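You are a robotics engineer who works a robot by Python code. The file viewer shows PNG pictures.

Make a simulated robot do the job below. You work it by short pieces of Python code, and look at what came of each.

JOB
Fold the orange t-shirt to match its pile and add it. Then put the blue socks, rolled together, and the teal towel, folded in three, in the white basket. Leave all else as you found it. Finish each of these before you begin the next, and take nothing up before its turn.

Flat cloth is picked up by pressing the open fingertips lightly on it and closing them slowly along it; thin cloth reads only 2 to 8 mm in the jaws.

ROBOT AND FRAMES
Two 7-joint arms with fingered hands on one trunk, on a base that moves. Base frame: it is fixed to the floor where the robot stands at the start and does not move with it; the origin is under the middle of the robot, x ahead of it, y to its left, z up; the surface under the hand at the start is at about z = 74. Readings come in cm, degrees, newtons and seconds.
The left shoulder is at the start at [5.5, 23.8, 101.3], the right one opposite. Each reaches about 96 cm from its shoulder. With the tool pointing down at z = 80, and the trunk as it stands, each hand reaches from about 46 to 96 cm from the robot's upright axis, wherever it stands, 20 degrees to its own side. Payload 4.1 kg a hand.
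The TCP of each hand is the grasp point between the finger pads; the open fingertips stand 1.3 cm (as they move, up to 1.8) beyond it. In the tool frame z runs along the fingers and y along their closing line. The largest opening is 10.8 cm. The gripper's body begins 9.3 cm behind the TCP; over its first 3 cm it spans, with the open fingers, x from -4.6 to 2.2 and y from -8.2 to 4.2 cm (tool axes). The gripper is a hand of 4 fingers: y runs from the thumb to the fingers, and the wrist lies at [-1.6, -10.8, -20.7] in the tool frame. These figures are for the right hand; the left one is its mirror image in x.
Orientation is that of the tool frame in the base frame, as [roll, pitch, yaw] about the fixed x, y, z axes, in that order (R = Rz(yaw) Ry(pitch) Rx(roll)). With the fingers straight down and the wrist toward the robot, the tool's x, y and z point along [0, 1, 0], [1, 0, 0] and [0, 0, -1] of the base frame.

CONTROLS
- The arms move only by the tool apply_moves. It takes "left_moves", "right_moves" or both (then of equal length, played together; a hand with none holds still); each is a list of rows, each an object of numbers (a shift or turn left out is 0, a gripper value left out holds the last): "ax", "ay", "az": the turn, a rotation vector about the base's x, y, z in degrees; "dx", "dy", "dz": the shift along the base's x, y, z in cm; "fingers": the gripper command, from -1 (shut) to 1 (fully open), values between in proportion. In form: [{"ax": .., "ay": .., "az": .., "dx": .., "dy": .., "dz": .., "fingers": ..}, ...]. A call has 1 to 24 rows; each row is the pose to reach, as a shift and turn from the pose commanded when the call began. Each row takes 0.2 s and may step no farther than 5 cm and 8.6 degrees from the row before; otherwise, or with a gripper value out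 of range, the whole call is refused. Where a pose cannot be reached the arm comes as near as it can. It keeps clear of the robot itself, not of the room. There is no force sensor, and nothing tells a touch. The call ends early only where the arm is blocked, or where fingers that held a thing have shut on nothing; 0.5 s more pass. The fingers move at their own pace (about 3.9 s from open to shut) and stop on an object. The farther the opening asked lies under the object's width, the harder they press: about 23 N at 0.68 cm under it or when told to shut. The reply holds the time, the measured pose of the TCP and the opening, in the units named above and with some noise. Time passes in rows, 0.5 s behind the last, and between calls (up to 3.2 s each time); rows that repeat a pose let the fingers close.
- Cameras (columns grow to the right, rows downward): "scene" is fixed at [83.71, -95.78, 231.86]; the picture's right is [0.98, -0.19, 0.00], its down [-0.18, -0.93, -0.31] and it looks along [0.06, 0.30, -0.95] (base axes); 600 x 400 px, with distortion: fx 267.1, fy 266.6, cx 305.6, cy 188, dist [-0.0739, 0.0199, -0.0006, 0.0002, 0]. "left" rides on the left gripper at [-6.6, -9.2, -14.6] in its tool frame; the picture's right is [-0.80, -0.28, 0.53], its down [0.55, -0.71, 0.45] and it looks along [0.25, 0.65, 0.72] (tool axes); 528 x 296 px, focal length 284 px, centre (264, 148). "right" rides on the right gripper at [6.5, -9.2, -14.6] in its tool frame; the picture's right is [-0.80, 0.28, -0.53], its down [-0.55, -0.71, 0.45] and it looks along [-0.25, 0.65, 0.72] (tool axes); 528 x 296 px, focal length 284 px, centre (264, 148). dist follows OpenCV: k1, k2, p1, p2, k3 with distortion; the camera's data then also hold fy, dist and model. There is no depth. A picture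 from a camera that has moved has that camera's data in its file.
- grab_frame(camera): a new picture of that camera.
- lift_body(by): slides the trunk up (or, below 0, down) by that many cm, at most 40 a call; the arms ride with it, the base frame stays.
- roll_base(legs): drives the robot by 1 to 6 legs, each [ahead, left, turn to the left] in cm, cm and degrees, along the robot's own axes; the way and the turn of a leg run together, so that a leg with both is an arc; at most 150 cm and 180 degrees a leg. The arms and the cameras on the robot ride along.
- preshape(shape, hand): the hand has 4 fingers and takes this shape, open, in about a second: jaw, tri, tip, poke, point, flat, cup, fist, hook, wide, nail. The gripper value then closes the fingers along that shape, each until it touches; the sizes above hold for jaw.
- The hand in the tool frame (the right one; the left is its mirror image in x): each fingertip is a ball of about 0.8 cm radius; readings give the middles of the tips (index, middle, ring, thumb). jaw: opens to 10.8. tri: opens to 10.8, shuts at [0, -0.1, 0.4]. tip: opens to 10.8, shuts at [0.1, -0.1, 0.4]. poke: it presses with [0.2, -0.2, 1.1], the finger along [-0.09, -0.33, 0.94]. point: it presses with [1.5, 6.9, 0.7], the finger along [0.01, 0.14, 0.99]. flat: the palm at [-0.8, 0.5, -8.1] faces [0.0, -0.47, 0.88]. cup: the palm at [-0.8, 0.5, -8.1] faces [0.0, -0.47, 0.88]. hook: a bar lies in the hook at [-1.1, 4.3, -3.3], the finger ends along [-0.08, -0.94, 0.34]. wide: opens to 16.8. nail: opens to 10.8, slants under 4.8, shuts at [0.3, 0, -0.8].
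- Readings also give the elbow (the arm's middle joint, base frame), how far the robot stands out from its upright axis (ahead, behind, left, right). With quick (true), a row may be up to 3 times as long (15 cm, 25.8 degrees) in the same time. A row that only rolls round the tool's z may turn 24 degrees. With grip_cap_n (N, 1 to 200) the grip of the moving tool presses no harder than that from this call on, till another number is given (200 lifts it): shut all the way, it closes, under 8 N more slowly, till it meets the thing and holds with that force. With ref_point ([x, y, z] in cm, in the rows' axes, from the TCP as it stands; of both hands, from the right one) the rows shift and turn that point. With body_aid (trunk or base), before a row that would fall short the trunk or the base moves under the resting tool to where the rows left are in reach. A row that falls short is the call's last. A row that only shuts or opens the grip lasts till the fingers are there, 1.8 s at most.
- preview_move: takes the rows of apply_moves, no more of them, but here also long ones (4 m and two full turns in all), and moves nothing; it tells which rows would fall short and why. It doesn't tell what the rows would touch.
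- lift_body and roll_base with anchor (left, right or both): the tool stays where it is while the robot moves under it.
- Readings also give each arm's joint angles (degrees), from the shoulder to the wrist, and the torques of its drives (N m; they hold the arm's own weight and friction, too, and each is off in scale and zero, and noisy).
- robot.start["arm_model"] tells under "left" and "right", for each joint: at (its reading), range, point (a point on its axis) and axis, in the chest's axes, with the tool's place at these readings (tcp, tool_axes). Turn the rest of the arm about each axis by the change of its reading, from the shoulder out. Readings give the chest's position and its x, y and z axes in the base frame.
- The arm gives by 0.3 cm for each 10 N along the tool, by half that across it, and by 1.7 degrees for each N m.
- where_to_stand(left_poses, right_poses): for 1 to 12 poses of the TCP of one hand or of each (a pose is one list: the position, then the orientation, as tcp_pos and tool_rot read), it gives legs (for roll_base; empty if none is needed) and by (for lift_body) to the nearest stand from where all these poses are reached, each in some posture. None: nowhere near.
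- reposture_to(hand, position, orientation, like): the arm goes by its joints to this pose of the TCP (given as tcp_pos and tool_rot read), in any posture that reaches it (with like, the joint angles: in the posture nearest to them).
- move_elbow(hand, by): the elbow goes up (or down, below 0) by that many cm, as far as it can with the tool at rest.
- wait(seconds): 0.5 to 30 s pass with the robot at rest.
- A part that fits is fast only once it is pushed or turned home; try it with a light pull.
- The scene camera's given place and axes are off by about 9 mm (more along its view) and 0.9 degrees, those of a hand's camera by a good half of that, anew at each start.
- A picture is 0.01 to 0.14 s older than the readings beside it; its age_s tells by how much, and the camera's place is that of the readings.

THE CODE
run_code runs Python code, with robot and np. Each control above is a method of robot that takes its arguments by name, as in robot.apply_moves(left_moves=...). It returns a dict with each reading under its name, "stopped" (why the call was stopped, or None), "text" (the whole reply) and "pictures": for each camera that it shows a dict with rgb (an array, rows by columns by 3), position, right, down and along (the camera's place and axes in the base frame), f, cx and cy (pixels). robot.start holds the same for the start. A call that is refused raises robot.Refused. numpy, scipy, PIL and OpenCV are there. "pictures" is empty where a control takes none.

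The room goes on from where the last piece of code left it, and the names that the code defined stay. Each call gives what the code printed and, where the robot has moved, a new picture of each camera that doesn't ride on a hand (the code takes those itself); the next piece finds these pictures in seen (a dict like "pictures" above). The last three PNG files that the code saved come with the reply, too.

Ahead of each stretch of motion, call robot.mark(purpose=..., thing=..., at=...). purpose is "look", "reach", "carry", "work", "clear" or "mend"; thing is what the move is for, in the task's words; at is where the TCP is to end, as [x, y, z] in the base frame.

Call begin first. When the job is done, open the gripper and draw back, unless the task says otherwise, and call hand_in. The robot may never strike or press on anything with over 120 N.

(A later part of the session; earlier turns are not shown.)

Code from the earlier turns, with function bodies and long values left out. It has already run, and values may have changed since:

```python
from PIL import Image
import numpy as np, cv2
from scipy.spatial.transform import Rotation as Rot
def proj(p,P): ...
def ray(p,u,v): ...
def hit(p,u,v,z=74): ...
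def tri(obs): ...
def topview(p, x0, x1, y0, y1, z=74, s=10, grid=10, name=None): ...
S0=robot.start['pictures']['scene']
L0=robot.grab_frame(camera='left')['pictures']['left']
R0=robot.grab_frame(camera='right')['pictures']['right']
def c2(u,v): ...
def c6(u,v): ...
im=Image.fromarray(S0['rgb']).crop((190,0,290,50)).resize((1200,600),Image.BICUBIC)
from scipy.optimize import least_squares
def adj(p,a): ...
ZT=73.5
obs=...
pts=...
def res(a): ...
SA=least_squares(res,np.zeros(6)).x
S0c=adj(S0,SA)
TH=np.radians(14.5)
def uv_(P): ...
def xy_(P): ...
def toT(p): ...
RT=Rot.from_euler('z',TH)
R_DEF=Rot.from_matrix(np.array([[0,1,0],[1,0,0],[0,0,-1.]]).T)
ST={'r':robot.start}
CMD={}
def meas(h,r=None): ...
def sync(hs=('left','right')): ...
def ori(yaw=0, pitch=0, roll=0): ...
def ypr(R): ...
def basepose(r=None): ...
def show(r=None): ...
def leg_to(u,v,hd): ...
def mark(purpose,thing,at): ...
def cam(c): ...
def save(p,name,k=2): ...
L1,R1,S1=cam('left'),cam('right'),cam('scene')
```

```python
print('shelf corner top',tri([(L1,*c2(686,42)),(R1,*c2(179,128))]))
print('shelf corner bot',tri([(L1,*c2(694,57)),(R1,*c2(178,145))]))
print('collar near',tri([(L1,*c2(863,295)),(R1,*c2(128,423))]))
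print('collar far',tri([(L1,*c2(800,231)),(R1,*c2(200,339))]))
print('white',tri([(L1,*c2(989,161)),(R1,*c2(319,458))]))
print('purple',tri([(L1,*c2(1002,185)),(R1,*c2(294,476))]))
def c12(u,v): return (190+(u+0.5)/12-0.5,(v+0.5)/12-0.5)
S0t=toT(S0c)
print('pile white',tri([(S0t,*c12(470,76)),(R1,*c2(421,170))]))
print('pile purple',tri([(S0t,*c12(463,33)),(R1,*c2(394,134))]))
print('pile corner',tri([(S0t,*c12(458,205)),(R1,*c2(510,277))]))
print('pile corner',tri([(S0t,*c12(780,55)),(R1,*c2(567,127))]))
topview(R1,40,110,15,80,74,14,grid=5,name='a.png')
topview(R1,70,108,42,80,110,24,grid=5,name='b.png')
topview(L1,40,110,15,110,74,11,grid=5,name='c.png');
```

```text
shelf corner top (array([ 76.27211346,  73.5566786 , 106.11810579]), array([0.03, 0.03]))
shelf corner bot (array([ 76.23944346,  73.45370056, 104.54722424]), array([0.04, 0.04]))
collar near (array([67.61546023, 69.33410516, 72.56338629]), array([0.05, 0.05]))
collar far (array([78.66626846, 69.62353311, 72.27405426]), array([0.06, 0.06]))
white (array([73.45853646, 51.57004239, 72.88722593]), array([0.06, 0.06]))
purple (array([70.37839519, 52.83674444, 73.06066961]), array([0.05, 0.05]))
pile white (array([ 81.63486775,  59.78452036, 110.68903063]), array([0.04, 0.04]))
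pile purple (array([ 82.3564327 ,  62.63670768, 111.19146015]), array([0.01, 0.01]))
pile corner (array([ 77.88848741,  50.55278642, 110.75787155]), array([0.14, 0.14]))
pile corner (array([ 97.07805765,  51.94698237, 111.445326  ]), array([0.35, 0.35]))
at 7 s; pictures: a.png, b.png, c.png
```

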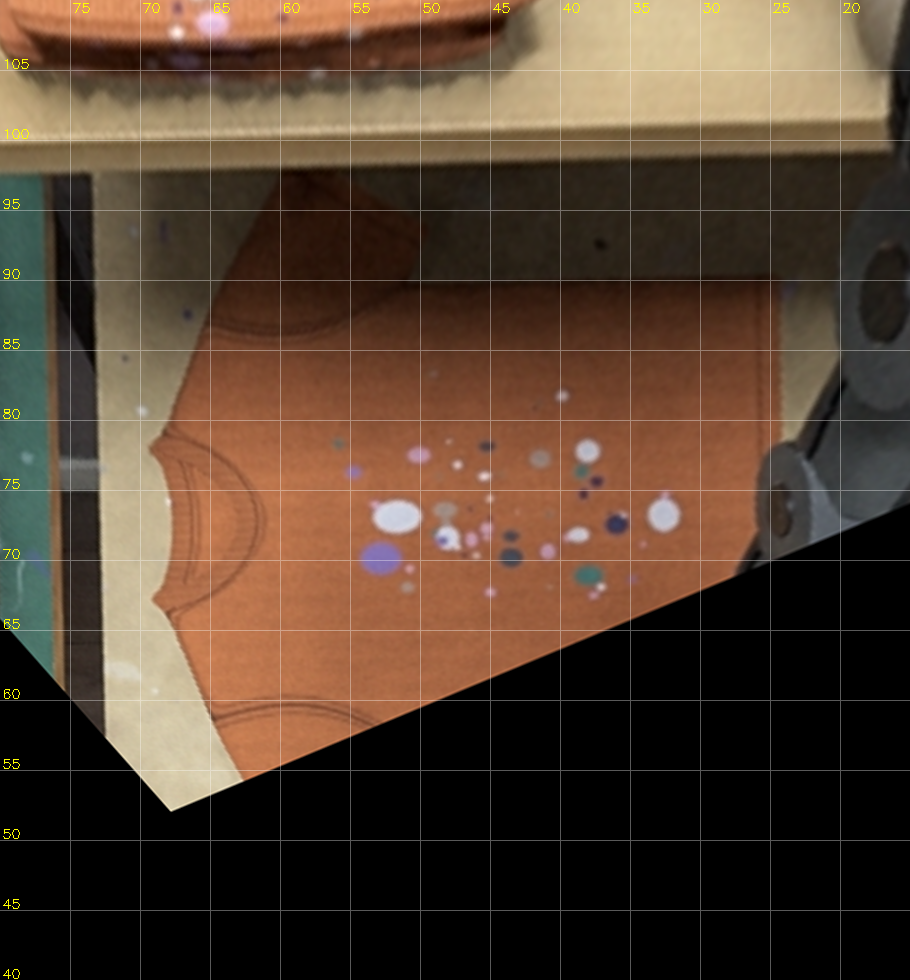

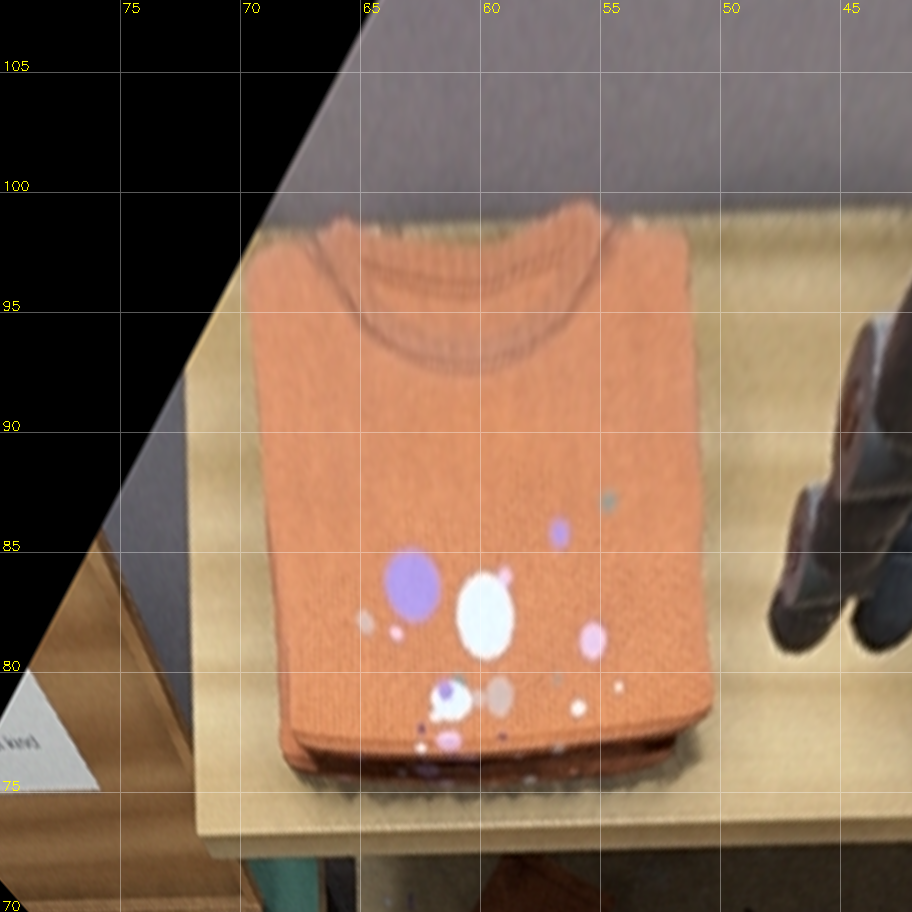

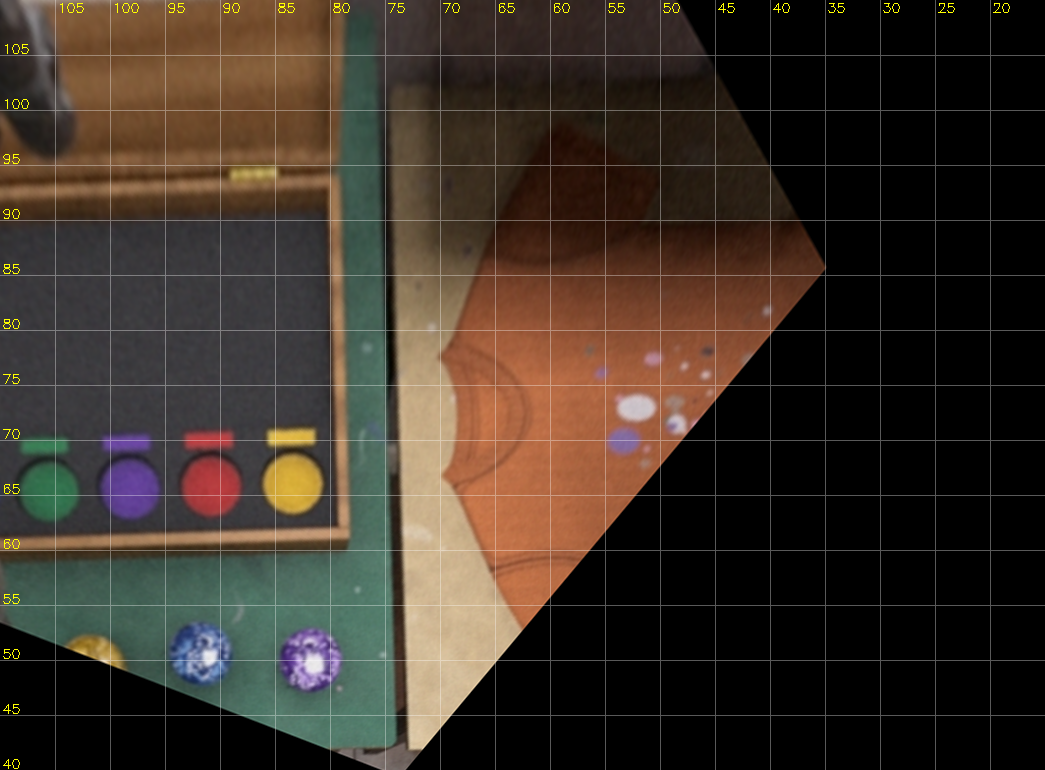

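```python
from scipy.spatial.transform import Slerp
from scipy.interpolate import PchipInterpolator
def g_(w): return float(np.clip(w/10.8*2-1,-1,1))
LOG=[]
def rows_for(h,poses):
    p0,R0_,g0=CMD[h]; rows=[]
    for p,R,g in poses:
        d=xy_(np.array(p)-p0); rv=np.degrees(RT.apply((R*R0_.inv()).as_rotvec()))
        row=dict(dx=d[0],dy=d[1],dz=d[2],ax=rv[0],ay=rv[1],az=rv[2])
        if g is not None: row['fingers']=g
        rows.append({k:float(v) for k,v in row.items()})
    return rows
def path(h,wps,ease=True):
    # wps: list of (row_index, pos, R or None, opening or None); smooth through them
    p0,R0_,g0=CMD[h]; ks=[0];P=[p0];RV=[np.zeros(3)];G=[g0];Rl=R0_
    for k,p,R,w in wps:
        ks.append(k);P.append(P[-1] if p is None else np.array(p,float)); Rl=Rl if R is None else R
        RV.append((Rl*R0_.inv()).as_rotvec()); G.append(G[-1] if w is None else g_(w))
    n=ks[-1]; t=np.arange(1,n+1)/n
    if ease and n>=4:
        a=min(0.3,2.0/n); v=1/(1-a)
        t=np.where(t<a,v*t*t/(2*a),np.where(t>1-a,1-v*(1-t)**2/(2*a),v*(t-a/2)))
    t=t*n
    Pi=PchipInterpolator(ks,np.array(P))(t); Ri=PchipInterpolator(ks,np.array(RV))(t); Gi=np.interp(np.arange(1,n+1),ks,G)
    return [(Pi[i],Rot.from_rotvec(Ri[i])*R0_,float(Gi[i])) for i in range(n)]
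def play(left=None,right=None,preview=False,quiet=False,**kw):
    D={h:x for h,x in (('left',left),('right',right)) if x is not None}
    n=max(len(x) for x in D.values())
    for h in D: D[h]=list(D[h])+[D[h][-1]]*(n-len(D[h]))
    if preview:
        idx=np.unique(np.linspace(0,n-1,min(n,24)).round().astype(int))
        r=robot.preview_move(**{h+'_moves':rows_for(h,[D[h][i] for i in idx]) for h in D}); print(r['text']); return r
    for h in D:
        pp=[CMD[h]]+D[h]
        sp=max(np.linalg.norm(pp[i+1][0]-pp[i][0]) for i in range(n)); sr=max(np.degrees((pp[i+1][1]*pp[i][1].inv()).magnitude()) for i in range(n))
        if not kw.get('quick'): assert sp<=5 and sr<=8.6,(h,sp,sr)
    for s in range(0,n,24):
        r=robot.apply_moves(**{h+'_moves':rows_for(h,D[h][s:s+24]) for h in D},**kw)
        ST['r']=r; LOG.append(r)
        for h in D: CMD[h]=list(D[h][s:s+24][-1])
        if r['stopped']:
            print('STOPPED',r['text']); sync(list(D)); break
    if not quiet: show()
    return r
def tips(h): return np.array(ST['r'][h+'_fingertips'])
PICS=[('left',L0,'0'),('right',R0,'0')]
lp=path('left',[(11,[60,67,94],ori(),7.5)]); rp=path('right',[(11,[62,31,94],ori(),7.5)])
play(lp,rp,preview=True)
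play(path('left',[(11,[64.2,64,75],ori(),7.5)]),path('right',[(11,[64.6,27.5,75],ori(),7.5)]),preview=True)
play(path('left',[(11,[47,64,76],ori(0,35),7.5)]),path('right',[(11,[47,27.5,76],ori(0,35),7.5)]),preview=True)
play(path('left',[(11,[66,64,76],ori(0,-25),7.5)]),path('right',[(11,[66,27.5,76],ori(0,-25),7.5)]),preview=True);
```

```text
left hand would fall short: row 8, 9, 10, 11 (row 8: joint 1, 2 at its end (1 is at the shoulder); short by 3.7 cm and 0.0 degrees; another posture of the arm reaches the last pose; with body_aid the robot looks for a place from which the rows are in reach)
left fingertips at the last pose, as now bent (base frame): [[47.3, 80.6, 93.7], [46.9, 82.4, 93.7], [46.4, 84.2, 94.1], [35.0, 79.1, 93.8]]
right fingertips at the last pose, as now bent (base frame): [[57.8, 48.0, 93.7], [58.3, 46.2, 93.7], [58.8, 44.4, 94.1], [46.3, 43.4, 93.9]]
left hand would fall short: row 6, 7, 8, 9, 10, 11 (row 6: joint 1, 2 at its end (1 is at the shoulder); short by 5.6 cm and 0.0 degrees; another posture of the arm reaches the last pose; with body_aid the robot looks for a place from which the rows are in reach)
left fingertips at the last pose, as now bent (base frame): [[52.1, 78.7, 74.7], [51.7, 80.6, 74.7], [51.3, 82.3, 75.1], [39.9, 77.2, 74.8]]
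right fingertips at the last pose, as now bent (base frame): [[61.2, 45.2, 74.7], [61.7, 43.4, 74.7], [62.2, 41.7, 75.1], [49.7, 40.6, 74.9]]
left hand would fall short: row 6, 7, 8, 9, 10, 11 (row 6: joint 1, 2 at its end (1 is at the shoulder); short by 4.7 cm and 3.0 degrees; another posture of the arm reaches the last pose; with body_aid the robot looks for a place from which the rows are in reach)
right hand would fall short: row 9, 10, 11 (row 9: joint 3, 5 at its end (1 is at the shoulder); short by 3.1 cm and 2.0 degrees; another posture of the arm reaches the last pose; with body_aid the robot looks for a place from which the rows are in reach)
left fingertips at the last pose, as now bent (base frame): [[34.6, 74.2, 79.2], [34.2, 76.1, 79.3], [33.5, 77.7, 79.6], [24.4, 73.2, 72.4]]
right fingertips at the last pose, as now bent (base frame): [[43.3, 40.6, 79.3], [43.8, 38.8, 79.3], [44.1, 37.0, 79.7], [33.9, 36.5, 72.4]]
left hand would fall short: row 5, 6, 7, 8, 9, 10, 11 (row 5: joint 1, 2 at its end (1 is at the shoulder); short by 0.4 cm and 0.0 degrees; another posture of the arm reaches the last pose; with body_aid the robot looks for a place from which the rows are in reach)
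left fingertips at the last pose, as now bent (base frame): [[53.1, 79.0, 73.1], [52.7, 80.9, 73.1], [52.4, 82.6, 73.4], [42.1, 77.8, 78.4]]
right fingertips at the last pose, as now bent (base frame): [[61.8, 45.4, 73.2], [62.4, 43.6, 73.1], [63.0, 41.9, 73.5], [51.6, 41.1, 78.5]]
at 7 s; pictures: scene
```

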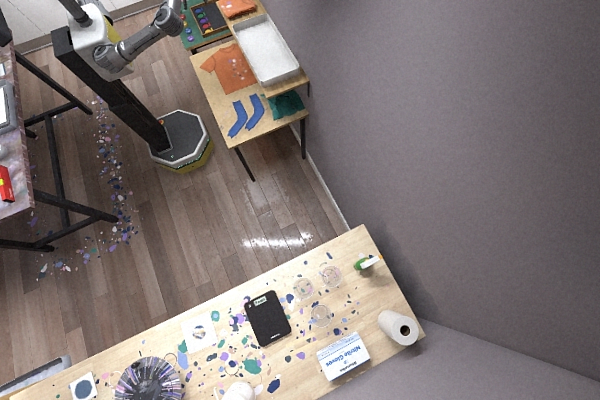

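```python
AM=robot.start['arm_model']
def rodr(a,t):
    K=np.array([[0,-a[2],a[1]],[a[2],0,-a[0]],[-a[1],a[0],0]]); return np.eye(3)+np.sin(t)*K+(1-np.cos(t))*K@K
for h in AM:
    m=AM[h]; m['ax']=np.array(m['axis'])/np.linalg.norm(m['axis'],axis=1)[:,None]; m['pt']=np.array(m['point']); m['R']=Rot.from_matrix(np.array(m['tool_axes']).T).as_matrix(); m['lo'],m['hi']=np.array(m['range']).T
def fk(h,q):
    m=AM[h]; R=np.eye(3); t=np.zeros(3); pts=[];axs=[]
    for i in range(7):
        p=R@m['pt'][i]+t; a=R@m['ax'][i]; pts.append(p);axs.append(a)
        Ri=rodr(a,np.radians(q[i]-m['at'][i])); R=Ri@R; t=Ri@(t-p)+p
    return R@np.array(m['tcp'])+t, R@m['R'], np.array(pts),np.array(axs)
def chest(base=None,z=None):
    if base is None:
        r=ST['r']; p=uv_(r['chest position']); R=RT.inv().as_matrix()@np.array(r['chest axes']).T
        if z is not None: p[2]=z
        return p,R
    return np.array([base[0]+0.3,base[1]+0.3,z]),Rot.from_euler('z',base[2],degrees=True).as_matrix()
def ik(h,p,R,q0,ch=None,it=60,null=0.0):
    cp,cR=ch or chest(); m=AM[h]; pt=cR.T@(np.array(p)-cp); Rt=cR.T@R.as_matrix(); q=np.array(q0,float)
    mid=(m['lo']+m['hi'])/2; half=(m['hi']-m['lo'])/2
    for k in range(it):
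        x,Rx,P,A=fk(h,q); e=np.r_[pt-x,20*Rot.from_matrix(Rt@Rx.T).as_rotvec()]
        J=np.r_[np.cross(A,x-P).T,20*A.T]
        Jp=J.T@np.linalg.inv(J@J.T+0.5*np.eye(6)); dq=Jp@e
        if null and k<it-8:
            s=(q-mid)/half; dq+=(np.eye(7)-np.linalg.pinv(J)@J)@(-null*s**5)
        dq=np.degrees(dq); mx=np.abs(dq).max()
        if mx>15: dq*=15/mx
        q=np.clip(q+dq,m['lo'],m['hi'])
        if not null and np.linalg.norm(e)<0.01: break
    x,Rx,P,A=fk(h,q); e=np.r_[pt-x,20*Rot.from_matrix(Rt@Rx.T).as_rotvec()]
    return q,np.linalg.norm(e),np.min(np.minimum(q-m['lo'],m['hi']-q)),(P@cR.T+cp)
def postures(h,p,R,ch=None,n=30):
    m=AM[h]; out=[]; rg=np.random.default_rng(0)
    for i in range(n):
        q,e,mg,P=ik(h,p,R,rg.uniform(m['lo'],m['hi']),ch,it=100,null=0.5)
        if e<0.1 and not any(np.abs(q-o[0]).max()<20 for o in out): out.append((q,mg,P))
    return sorted(out,key=lambda o:-o[1])
for h in ['left','right']:
    x,Rx,P,A=fk(h,ST['r'][h+'_joint angles']); cp,cR=chest(); print(cR@x+cp,meas(h)[0])
for h,v in [('left',64),('right',27.5)]:
    for p,R in [([64,v,75],ori()),([47,v,76],ori(0,35)),([66,v,76],ori(0,-25)),([55,v,95],ori(0,0))]:
        print(h,p,ypr(R))
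        for q,mg,P in postures(h,p,R)[:4]: print('   ',q.round(0),round(mg),P[3].round(0))
```

```text
[ 47.45304173  88.83139211 120.13974933] [ 47.73038516  89.02491973 119.83      ]
[ 60.43491819  51.71168221 125.19790469] [ 60.71200777  51.95377766 124.99      ]
left [64, 64, 75] [ 0. -0.  0.]
    [ 31.  34. -61.  88.  10. -58.  68.] 56 [ 28.  87. 102.]
    [  63.   41.  -94.   80. -148.   44.  -95.] 16 [ 40.  87. 118.]
left [47, 64, 76] [ 0. 35.  0.]
    [ -8.  30. -47.  98. -70. -42.  99.] 46 [ 2. 87. 94.]
    [-22.   5. -20.  97. -76. -13.  78.] 28 [-6. 71. 92.]
    [  5.  42. -55. 118. 134.  60. -95.] 26 [11. 94. 99.]
    [ -25.  -10.   -1.   97. -110.    8.   99.] 13 [-6. 63. 93.]
left [66, 64, 76] [  0. -25.   0.]
    [ 52.  32. -72.  73.  54. -64.  54.] 51 [ 38.  84. 110.]
    [  65.   33.  -90.   50.  -96.   49. -146.] 26 [ 42.  82. 117.]
    [ 36.  -5.   2.  61.  -4. -83.  10.] 18 [31. 65. 99.]
left [55, 64, 95] [ 0. -0.  0.]
    [  76.   60.  -87.  118. -137.   66.  -92.] 26 [ 37.  95. 130.]
    [ 50.  57. -74. 130.  24. -80.  88.] 14 [ 32.  97. 117.]
    [  18.   15.  -25.  125.    3. -101.   34.] 14 [21. 78. 94.]
right [64, 27.5, 75] [ 0. -0.  0.]
    [ 30.  36. -60.  90.  10. -58.  68.] 54 [ 28.   4. 102.]
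    [  61.   44.  -91.   82. -149.   45.  -95.] 15 [ 40.   4. 118.]
right [47, 27.5, 76] [ 0. 35.  0.]
    [-10.  32. -46.  99. -70. -42. 101.] 45 [ 2.  4. 95.]
    [  3.  44. -54. 119. 134.  60. -93.] 25 [11. -2. 99.]
    [-25.  -1. -14.  98. -71.  -8.  68.] 22 [-6. 24. 93.]
    [ -26.   -9.   -0.   98. -109.    8.   99.] 14 [-6. 29. 93.]
right [66, 27.5, 76] [  0. -25.   0.]
    [ 51.  36. -71.  76.  54. -64.  55.] 51 [ 38.   7. 110.]
    [  64.   37.  -90.   53.  -97.   49. -145.] 27 [ 42.   9. 117.]
    [ 37.  -8.  13.  62. -11. -83.   3.] 15 [32. 30. 99.]
    [ 63. -23.  84.  54. -58. -63. -22.] 0 [ 37.  40. 110.]
right [55, 27.5, 95] [ 0. -0.  0.]
    [  73.   63.  -85.  119. -138.   66.  -93.] 25 [ 37.  -4. 130.]
    [  16.   15.  -22.  126.    2. -102.   31.] 13 [21. 15. 94.]
    [ 48.  60. -73. 132.  24. -79.  88.] 12 [ 32.  -6. 118.]
at 7 s; pictures: none, as the robot has not moved
```

```python
QG=np.array([31,34,-61,88,10,-58,68.])
def handpts(h):
    s=1 if h=='right' else -1
    P=[[x*s,y,z] for x in(-5.1,2.5) for y,z in((-7,1.2),(7.8,1.2),(6,-7),(2,-14),(-9,-14))]+[[8.5*s,-9.2,-14.6],[6.5*s,-12,-16]]
    return np.array(P)
def boxd(P,lo,hi):
    d=np.maximum(np.maximum(np.array(lo)-P,P-np.array(hi)),0); return np.linalg.norm(d,axis=1)
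def clear(h,q,ch=None):
    cp,cR=ch or chest(); x,Rx,P,A=fk(h,q); H=(handpts(h)@Rx.T+x)@cR.T+cp; P=P@cR.T+cp
    arm=np.array([P[3]+(P[5]-P[3])*t for t in np.linspace(0,1,6)]+[P[6]])
    sh=([76,-18,104.3],[105,74,106.3]); tb=([42,-18,70],[105,74,74])
    return min(boxd(H,*sh).min(),boxd(arm,*sh).min()-6,boxd(H,[77,-10,106],[105,70,116]).min()),min(boxd(H,*tb).min(),boxd(arm,*tb).min()-6),cR@x+cp
for h,tg in [('left',[58,66,90]),('right',[58,29,90]),('right',[52,29,92]),('right',[50,25,100])]:
    q1,e,mg,P=ik(h,tg,ori(),QG,null=0.5,it=100); q0=np.array(ST['r'][h+'_joint angles'])
    print(h,tg,q1.round(0),round(mg))
    for t in np.linspace(0,1,11):
        c=clear(h,q0+(q1-q0)*t); print('  ',round(c[0],1),round(c[1],1),c[2].round(0))
```

```text
left [58, 66, 90] [ 41.  53. -67. 120.  20. -74.  79.] 24
   27.3 46.6 [ 47.  89. 120.]
   29.0 45.4 [ 47.  93. 118.]
   30.2 43.2 [ 48.  96. 115.]
   30.4 40.1 [ 48.  97. 111.]
   29.3 36.1 [ 49.  96. 106.]
   26.8 31.3 [ 51.  94. 102.]
   23.6 26.2 [52. 90. 98.]
   18.8 21.5 [54. 85. 95.]
   14.9 17.4 [56. 79. 92.]
   13.9 15.5 [57. 72. 91.]
   14.0 14.8 [58. 66. 90.]
right [58, 29, 90] [ 42.  52. -69. 121.  20. -77.  83.] 23
   11.8 50.0 [ 60.  52. 125.]
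   14.4 42.9 [ 56.  58. 122.]
   18.9 40.8 [ 52.  62. 123.]
   21.0 43.8 [ 51.  65. 127.]
   22.8 48.0 [ 53.  64. 130.]
   18.3 45.4 [ 59.  61. 131.]
   12.3 42.2 [ 65.  55. 127.]
   7.3 38.7 [ 68.  49. 119.]
   1.5 29.9 [ 69.  42. 109.]
   3.3 21.2 [65. 35. 99.]
   14.0 14.8 [58. 29. 90.]
right [52, 29, 92] [ 40.  56. -71. 133.  17. -83.  88.] 11
   11.8 50.0 [ 60.  52. 125.]
   14.7 42.6 [ 55.  58. 122.]
   19.6 40.3 [ 50.  62. 123.]
   22.6 43.3 [ 49.  64. 126.]
   24.1 47.3 [ 51.  63. 130.]
   20.7 45.4 [ 55.  60. 130.]
   14.7 42.3 [ 60.  55. 126.]
   10.7 38.8 [ 64.  49. 119.]
   6.7 30.2 [ 63.  42. 110.]
   7.7 22.4 [ 59.  36. 100.]
   18.8 16.8 [52. 29. 92.]
right [50, 25, 100] [ 50.  70. -74. 144.  27. -81.  93.] 0
   11.8 50.0 [ 60.  52. 125.]
   15.3 43.5 [ 55.  57. 123.]
   20.8 41.9 [ 50.  61. 125.]
   24.4 45.4 [ 48.  62. 129.]
   27.3 50.1 [ 49.  61. 132.]
   24.1 50.1 [ 53.  57. 133.]
   19.2 47.8 [ 58.  52. 131.]
   15.1 44.5 [ 61.  46. 124.]
   10.8 36.4 [ 61.  39. 116.]
   10.2 29.5 [ 57.  32. 107.]
   18.9 24.7 [ 50.  25. 100.]
at 7 s; pictures: none, as the robot has not moved
```

```python
def repost(h,p,R,q):
    r=robot.reposture_to(hand=h,position=[float(x) for x in xy_(p)],orientation=[float(x) for x in (RT*R).as_euler('xyz',degrees=True)],like=[float(x) for x in q])
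    ST['r']=r; CMD[h][0]=np.array(p,float); CMD[h][1]=R; show()
PICS=[('left',toT(L0),robot.start),('right',toT(R0),robot.start),('left',L1,ST['r']),('right',R1,ST['r'])]
for h,tg in [('right',[51,28,88]),('left',[54,68,88])]:
    q1,e,mg,P=ik(h,tg,ori(),QG,null=0.5,it=100); q0=np.array(ST['r'][h+'_joint angles'])
    print(min(clear(h,q0+(q1-q0)*t)[0] for t in np.linspace(0,1,21)))
    mark('reach','orange t-shirt',tg)
    repost(h,tg,ori(),q1)
def both(n=''):
    L,R=cam('left'),cam('right'); PICS.append(('left',L,ST['r']));PICS.append(('right',R,ST['r'])); save(L,'left.png');save(R,'right.png'); return L,R
L2,R2=both()
```

```text
5.542595882579491
t 11.7 stopped None base [-0.5 46.1  0.8] chest z 128.64
left [ 47.7   89.21 119.75] [ 0.9 -0.2 -0.1] w 10.77 elb [  6. 107. 140.] q [-42.7, 105.3, 49.9, 135.1, 77.3, -59.1, 53.5]
right [50.99 27.99 87.97] [ 0.1 -0.1 -0.2] w 10.79 elb [ 25.  -4. 107.] q [26.8, 50.7, -61.8, 129.4, 9.8, -82.5, 78.0]
18.003108661859528
t 15.4 stopped None base [-0.5 46.1  0.8] chest z 128.73
left [54.03 68.03 87.96] [0.1 0.1 0. ] w 10.77 elb [ 24.  98. 109.] q [29.6, 53.3, -60.8, 124.6, 14.3, -75.6, 75.5]
right [51.01 27.93 87.95] [ 0.1 -0.1 -0.1] w 10.79 elb [ 25.  -4. 106.] q [26.5, 50.5, -61.6, 129.4, 9.6, -82.5, 77.8]
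at 15 s; pictures: scene, left.png, right.png
```

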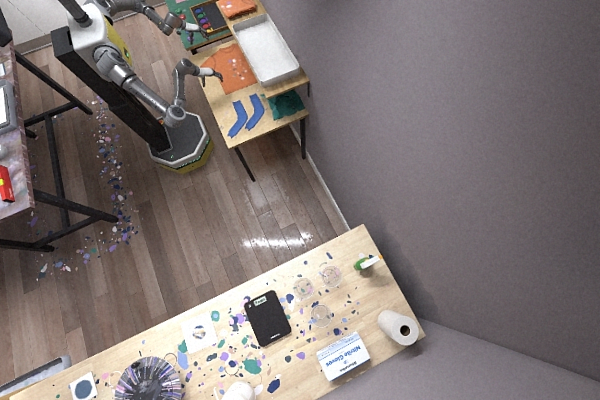

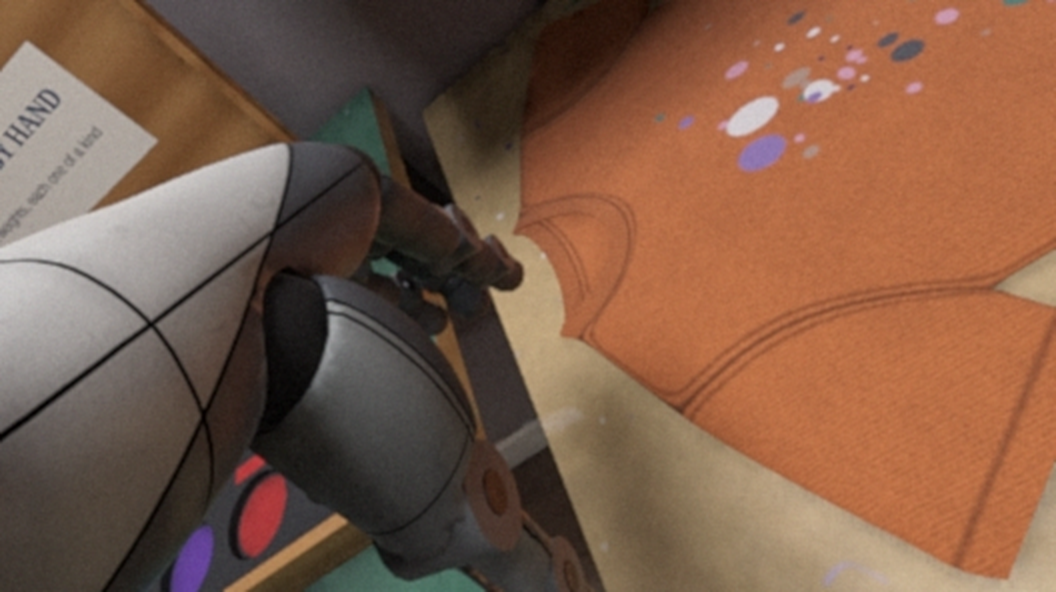

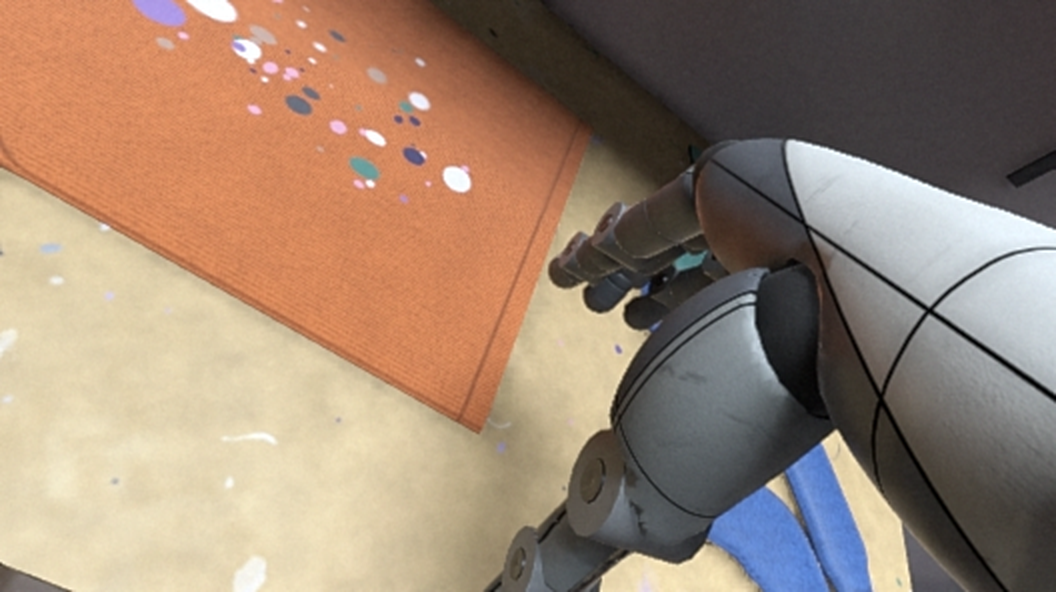

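```python
L0t,R0t=PICS[0][1],PICS[1][1]
def toolR(h,r): return meas(h,r)[1].as_matrix()
VIEW={'L0':PICS[0],'R0':PICS[1],'L1':PICS[2],'R1':PICS[3],'L2':PICS[4],'R2':PICS[5]}
M=[('c',dict(L1=(1002,185),R1=(294,476),L2=(762,153))),
('c',dict(L1=(989,161),R1=(319,458),L2=(753,116),L0=(341,575))),
('c',dict(L1=(969,129),R1=(352,431),L2=(737,70))),
('c',dict(L1=(935,162),R1=(311,419),L2=(686,122),L0=(305,568))),
('c',dict(R1=(371,517),L2=(907,50),R2=(298,104))),
('c',dict(R1=(393,524),L2=(946,16),R2=(338,127))),
('c',dict(R1=(461,535),R2=(457,179),L0=(515,398))),
('c',dict(R1=(407,551),R2=(364,168))),
('c',dict(L2=(811,152),R2=(165,44),R1=(300,504))),
('c',dict(L2=(914,87),R2=(254,109),R1=(347,532))),
('c',dict(L1=(1035,47),R1=(439,442),R2=(420,62))),
('c',dict(L0=(777,489),R2=(480,433))),
('t',dict(L0=(725,265),R2=(618,349))),
('t',dict(L0=(803,466),R2=(502,448))),
('t',dict(L0=(778,42),R0=(252,232))),
('t',dict(R1=(486,384),R2=(493,33))),
('t',dict(L1=(781,221),R1=(211,318),L2=(500,216))),
('c',dict(L1=(863,295),R1=(128,423),L2=(563,334))),
('c',dict(L1=(800,231),R1=(200,339),L2=(515,233))),
('f',dict(L0=(655,160),R0=(40,145))),
('f',dict(L1=(686,42),R1=(179,128))),
]
def refine(p,u,v,r=5):
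    im=p['rgb'].astype(float); u0,v0=int(round(u)),int(round(v))
    return u,v
def mount(p,h,r,a):
    Rt=toolR(h,r); q=dict(p); Rr=Rt@Rot.from_rotvec(np.radians(a[:3])).as_matrix()@Rt.T
    for k in ['right','down','along']: q[k]=Rr@p[k]
    q['position']=p['position']+Rt@a[3:6]; return q
X0=np.array([tri([(VIEW[k][1],*c2(*uv)) for k,uv in m.items()])[0] for t,m in M])
def resid(x):
    A={'left':x[:6],'right':x[6:12]}; zt=x[12]; bo=x[13:16]; X=x[16:].reshape(-1,3); out=[]
    V={}
    for k,(h,p,r) in VIEW.items():
        q=mount(p,h,r,A[h])
        if k[1]=='0':
            Rz=Rot.from_euler('z',bo[2],degrees=True).as_matrix()
            for kk in ['right','down','along','position']: q[kk]=Rz@q[kk]
            q['position']=q['position']+[bo[0],bo[1],0]
        V[k]=q
    for (t,m),P in zip(M,X):
        for k,uv in m.items(): out+=list((proj(V[k],P)[0]-c2(*uv))/0.6)
        if t!='f': out.append((P[2]-zt-(0.25 if t=='c' else 0))/0.1)
    out+=list(x[:3]/0.35)+list(x[3:6]/0.3)+list(x[6:9]/0.35)+list(x[9:12]/0.3)+list(bo/0.3)
    return np.array(out)
sol=least_squares(resid,np.r_[np.zeros(12),73.5,np.zeros(3),X0.ravel()],loss='soft_l1')
x=sol.x; print(x[:16].round(2),np.sqrt(np.mean(sol.fun**2))); print('sd',np.sqrt(np.diag(np.linalg.inv(sol.jac.T@sol.jac)))[:16].round(2))
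print(x[16:].reshape(-1,3).round(1))
for h,p in(('left',L2),('right',R2)):
    P,R=meas(h); print(h,(proj(p,R.apply(tips(h))+P)*2+0.5).round(0), (proj(mount(p,h,ST['r'],x[:6] if h=='left' else x[6:12]),R.apply(tips(h))+P)*2+0.5).round(0))
```

```text
[ 1.300e-01  7.700e-01  3.800e-01 -2.300e-01  3.700e-01  1.000e-02
  1.200e-01  6.700e-01 -7.000e-02  2.600e-01 -2.500e-01 -1.000e-02
  7.363e+01  2.000e-02 -1.000e-01 -1.000e-02] 0.46824478314428347
sd [0.16 0.08 0.22 0.32 0.37 0.22 0.17 0.14 0.23 0.32 0.36 0.22 0.23 0.16
 0.21 0.16]
[[ 69.7  53.9  73.9]
 [ 72.7  52.7  73.9]
 [ 77.2  51.2  73.9]
 [ 75.9  55.8  73.9]
 [ 69.8  44.6  73.9]
 [ 70.3  41.9  73.9]
 [ 72.8  33.6  73.9]
 [ 68.5  39.   73.9]
 [ 67.6  52.   73.9]
 [ 67.3  46.1  73.9]
 [ 81.4  40.9  73.9]
 [ 56.4  24.9  73.9]
 [ 68.3  16.9  73.6]
 [ 56.4  23.1  73.6]
 [ 78.8   0.7  73.6]
 [ 92.4  38.1  73.6]
 [ 80.4  71.1  73.6]
 [ 66.9  70.2  73.9]
 [ 77.6  70.4  73.9]
 [ 78.8  13.5  74.4]
 [ 75.3  73.8 107. ]]
left [[507. 272.]
 [468. 295.]
 [426. 315.]
 [574. 625.]] [[507. 281.]
 [468. 304.]
 [427. 325.]
 [579. 643.]]
right [[550. 273.]
 [587. 298.]
 [629. 317.]
 [480. 631.]] [[562. 273.]
 [599. 298.]
 [641. 316.]
 [499. 626.]]
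at 15 s; pictures: none, as the robot has not moved
```

```python
MA={'left':x[:6].copy(),'right':x[6:12].copy()}; ZT=73.65
def cam(c):
    r=robot.grab_frame(camera=c); p=r['pictures'][c]
    if c=='scene': return toT(adj(p,SA))
    q=mount(toT(p),c,r if c+'_tool_rot' in r else ST['r'],MA[c]); q['h']=c; return q
def both():
    L,R=cam('left'),cam('right'); save(L,'left.png');save(R,'right.png'); return L,R
VC={k:mount(p,h,r,MA[h]) for k,(h,p,r) in VIEW.items()}
a=topview(VC['L2'],40,100,45,80,73.9,14,grid=5); b=topview(VC['R2'],40,100,15,60,73.9,14,grid=5)
Image.fromarray(np.hstack([a,b])).save('a.png')
for nm,uv in dict(nl=(283,145),nr=(510,277),fl=(395,4),fr=(567,127),white=(421,170),purple=(394,134)).items(): print(nm,hit(VC['R1'],*c2(*uv),111.5).round(1))
print('white-purple on table',X0[0],X0[1])
topview(VC['R1'],70,108,42,80,111.5,24,grid=5,name='b.png');
```

```text
nl [ 75.2  67.5 111.5]
nr [ 76.9  51.4 111.5]
fl [ 94.2  69.7 111.5]
fr [ 95.8  52.6 111.5]
white [ 80.4  60.4 111.5]
purple [ 81.7  63.2 111.5]
white-purple on table [70.33960963 53.12174913 73.12297255] [72.56506028 52.29053009 74.07099916]
at 15 s; pictures: a.png, b.png
```

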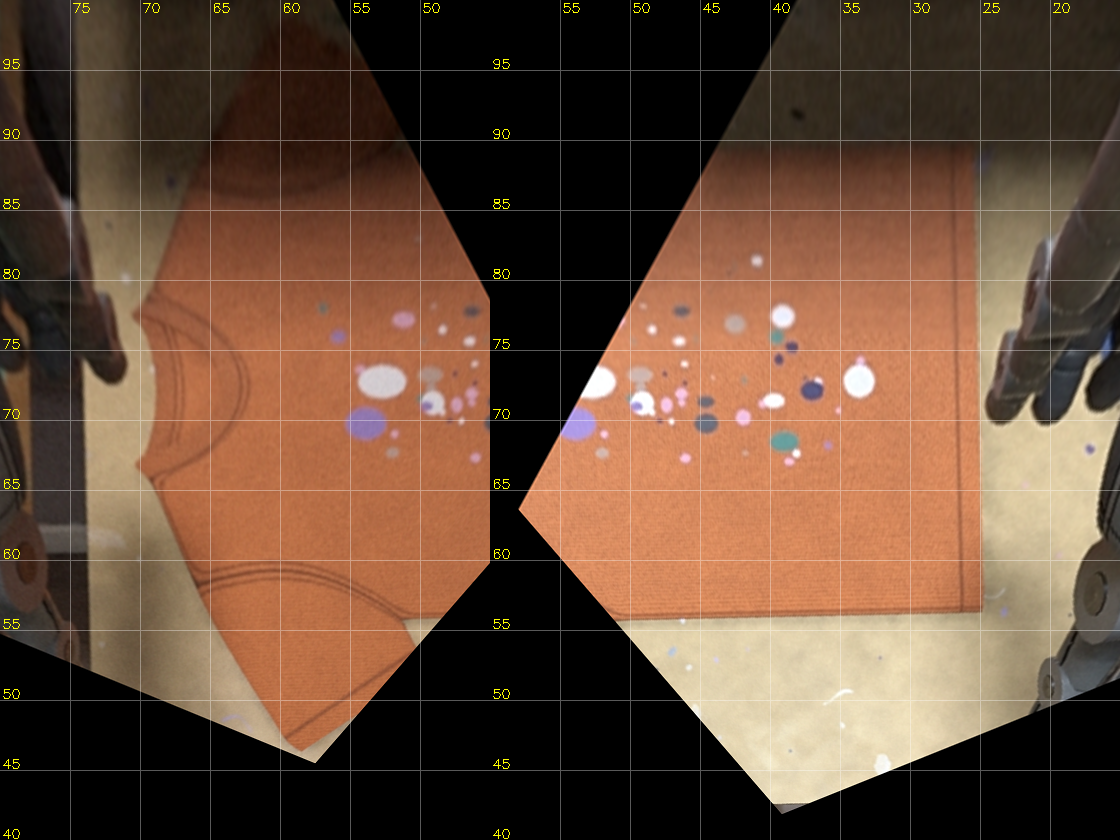

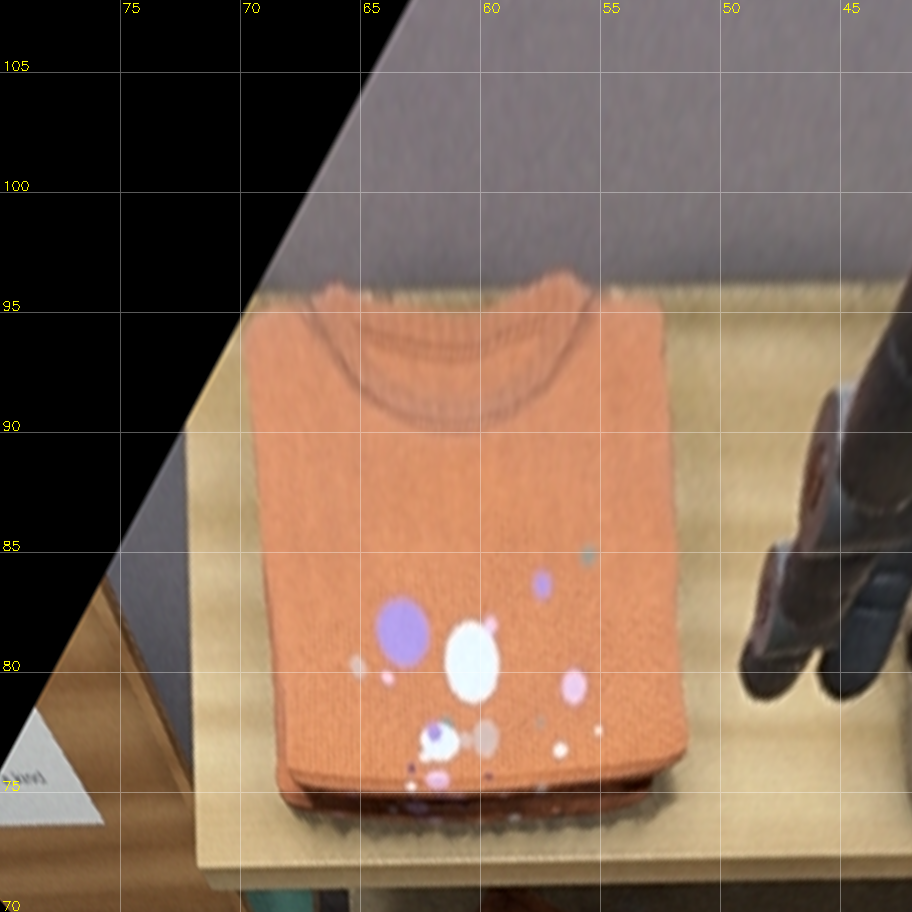

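```python
mark('reach','orange t-shirt',[63.9,28,75])
play(path('left',[(8,[62,65.5,80.5],ori(0.8),None),(12,[63.4,65,76.3],ori(0.8),4.6)]),path('right',[(8,[62,28,80.5],ori(0.8),None),(12,[63.9,28,76.3],ori(0.8),4.6)])) if False else None
lp=path('left',[(8,[62,65.5,80.5],ori(0.8),6.4),(12,[63.4,65,76.3],ori(0.8),4.6)])
rp=path('right',[(8,[62,28,80.5],ori(0.8),6.4),(12,[63.9,28,76.3],ori(0.8),4.6)])
play(lp,rp)
def info():
    for h in ['left','right']:
        P,R=meas(h); print(h,'tips',tips(h).tolist(),'tipz',(R.apply(tips(h))+P)[:,2].round(2),'err',(P-CMD[h][0]).round(2),'tq',ST['r'][h+'_joint torques'])
info()
L,R=both()
```

```text
t 18.3 stopped None base [-0.5 46.1  0.8] chest z 128.6
left [63.39 65.04 76.34] [ 0.6 -0.2  0. ] w 4.96 elb [ 28.  90. 104.] q [33.4, 38.0, -64.3, 93.1, 11.4, -59.9, 72.2]
right [63.87 27.94 76.3 ] [ 0.6 -0.1 -0.1] w 4.9 elb [ 29.   3. 104.] q [32.6, 39.3, -63.7, 93.5, 11.5, -59.2, 72.0]
left tips [[-0.79, 3.24, 0.41], [1.02, 3.31, 0.42], [2.73, 3.23, 0.02], [0.33, -3.13, 0.36]] tipz [75.92 75.91 76.31 75.99] err [-0.01  0.04  0.04] tq [21.26, 8.55, 9.84, 6.15, -1.67, 0.34, 0.13]
right tips [[0.83, 3.15, 0.37], [-1.02, 3.3, 0.39], [-2.73, 3.27, -0.01], [-0.37, -3.16, 0.35]] tipz [75.92 75.91 76.31 75.96] err [-0.03 -0.06 -0.  ] tq [17.52, 7.19, 10.12, 4.95, -1.21, 0.12, -0.26]
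at 18 s; pictures: scene, left.png, right.png
```

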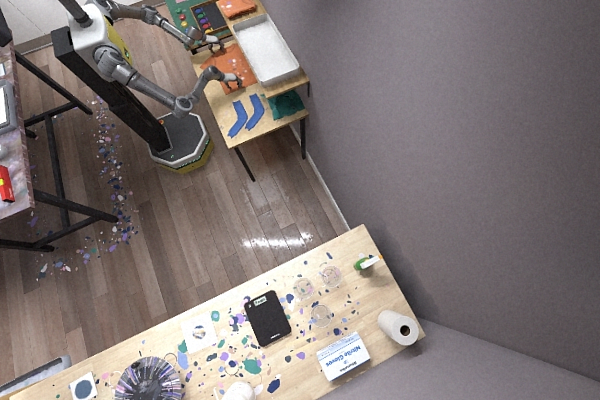

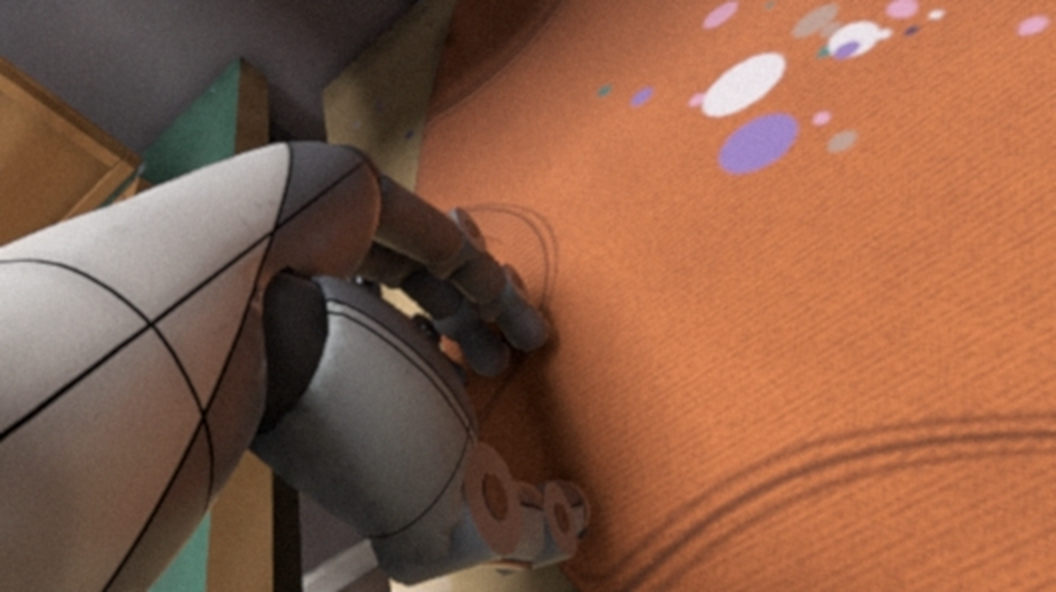

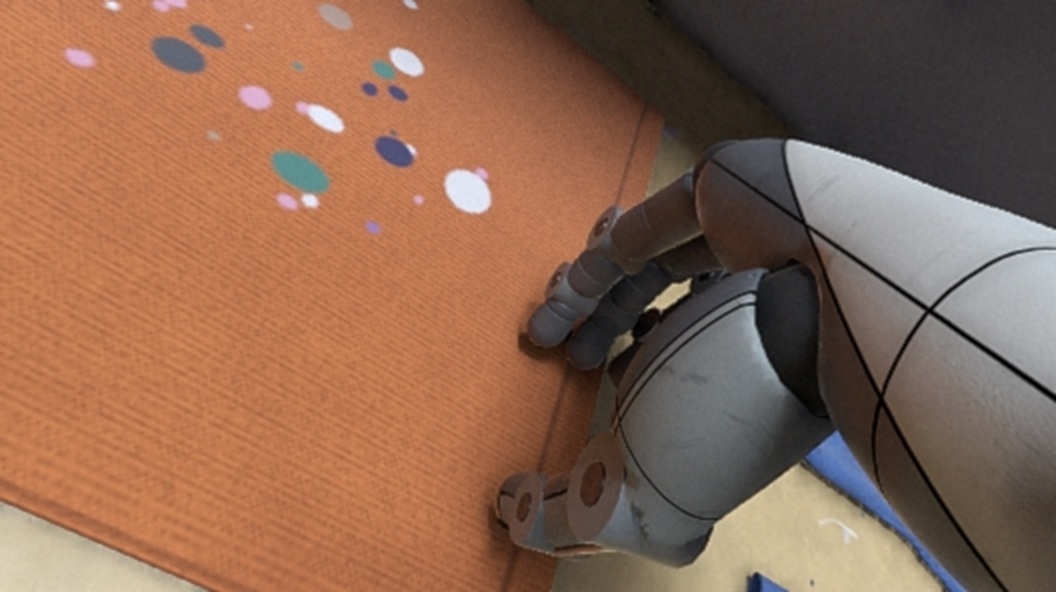

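```python
def force(h,r0,r1):
    q=r1[h+'_joint angles']; x,Rx,P,A=fk(h,q); cp,cR=chest()
    J=np.cross(A,(x-P)/100)@cR.T
    dt=np.array(r1[h+'_joint torques'])-np.array(r0[h+'_joint torques'])
    return -np.linalg.lstsq(J,dt,rcond=None)[0].round(1)
r0=ST['r']
play(path('left',[(3,[63.4,65,74.9],None,None)]),path('right',[(3,[63.9,28,74.9],None,None)]))
info(); print([force(h,r0,ST['r']) for h in ['left','right']])
L,R=both()
```

```text
t 19.4 stopped None base [-0.5 46.1  0.8] chest z 128.64
left [63.41 64.99 75.35] [ 0.6  0.1 -0.1] w 4.54 elb [ 28.  89. 103.] q [32.9, 37.0, -64.4, 90.9, 10.5, -58.2, 72.2]
right [63.91 27.96 75.39] [0.7 0.2 0. ] w 4.62 elb [ 29.   3. 103.] q [32.2, 38.3, -63.7, 91.4, 10.5, -57.6, 72.0]
left tips [[-0.74, 3.04, 0.39], [0.93, 2.99, 0.36], [2.7, 3.1, 0.0], [0.26, -3.14, 0.34]] tipz [74.97 74.99 75.35 75.  ] err [ 0.01 -0.01  0.45] tq [16.6, 6.89, 5.89, 2.87, -0.37, 0.08, 0.08]
right tips [[0.88, 3.08, 0.36], [-1.01, 3.06, 0.41], [-2.75, 3.08, -0.01], [-0.31, -3.15, 0.25]] tipz [75.04 74.99 75.41 75.13] err [ 0.01 -0.04  0.49] tq [12.83, 6.96, 6.31, 2.7, 0.29, -0.39, -0.43]
[array([-5.5,  2.2, 15. ]), array([0.1, 0.1, 9.3])]
at 20 s; pictures: scene, left.png, right.png
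```

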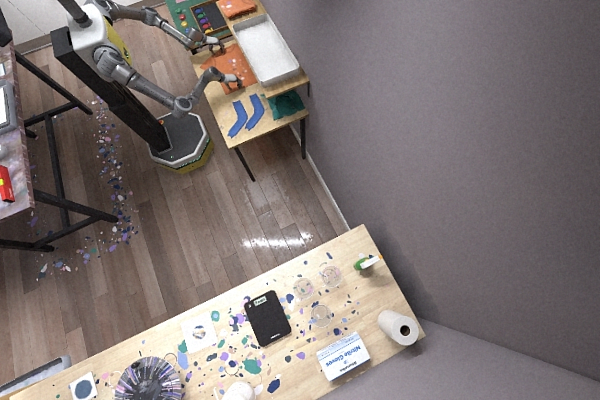

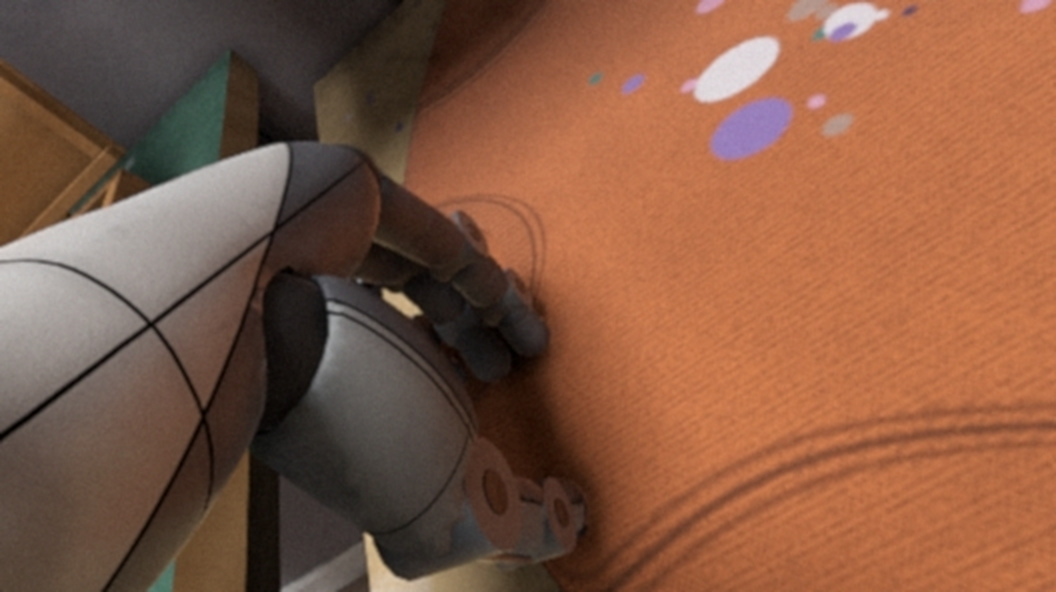

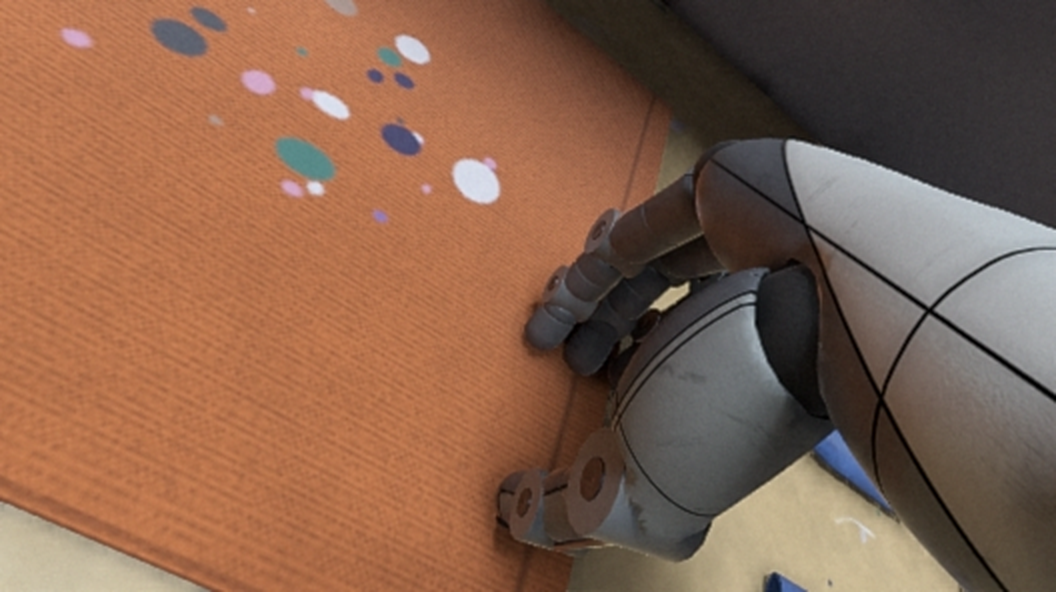

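```python
ZT=74.0; ZC=75.37
mark('work','orange t-shirt',[63.9,28,75.2])
def pinch_rows(h,dz=0.0,n=11,hold=3):
    p,R,g=CMD[h]; out=[]
    for i in range(1,n+1): out.append((p+[0,0,dz*min(1,i/2)],R,g+(-1-g)*i/n))
    return out+[out[-1]]*hold
play(pinch_rows('left',0.22),pinch_rows('right',0.22))
info(); L,R=both()
```

```text
t 24.5 stopped None base [-0.5 46.1  0.8] chest z 128.6
left [63.39 64.97 75.35] [ 0.6  0.1 -0.1] w 0.86 elb [ 28.  89. 103.] q [32.8, 37.1, -64.3, 91.2, 10.4, -58.4, 72.3]
right [63.88 28.02 75.39] [ 0.7  0.1 -0. ] w 0.67 elb [ 29.   3. 103.] q [32.1, 38.4, -63.7, 91.7, 10.6, -57.9, 72.0]
left tips [[-0.83, 1.36, 0.39], [0.97, 1.13, 0.3], [2.73, 0.71, 0.0], [-0.16, -0.3, 0.05]] tipz [74.96 75.05 75.35 75.3 ] err [-0.01 -0.03  0.23] tq [18.27, 7.72, 7.32, 3.5, -0.68, 0.05, 0.04]
right tips [[0.72, 1.18, 0.48], [-0.99, 0.98, 0.36], [-2.78, 0.69, 0.03], [0.2, -0.22, 0.01]] tipz [74.91 75.03 75.36 75.38] err [-0.02  0.02  0.27] tq [15.23, 8.13, 7.93, 3.22, -0.42, -0.32, -0.41]
at 24 s; pictures: scene, left.png, right.png
```

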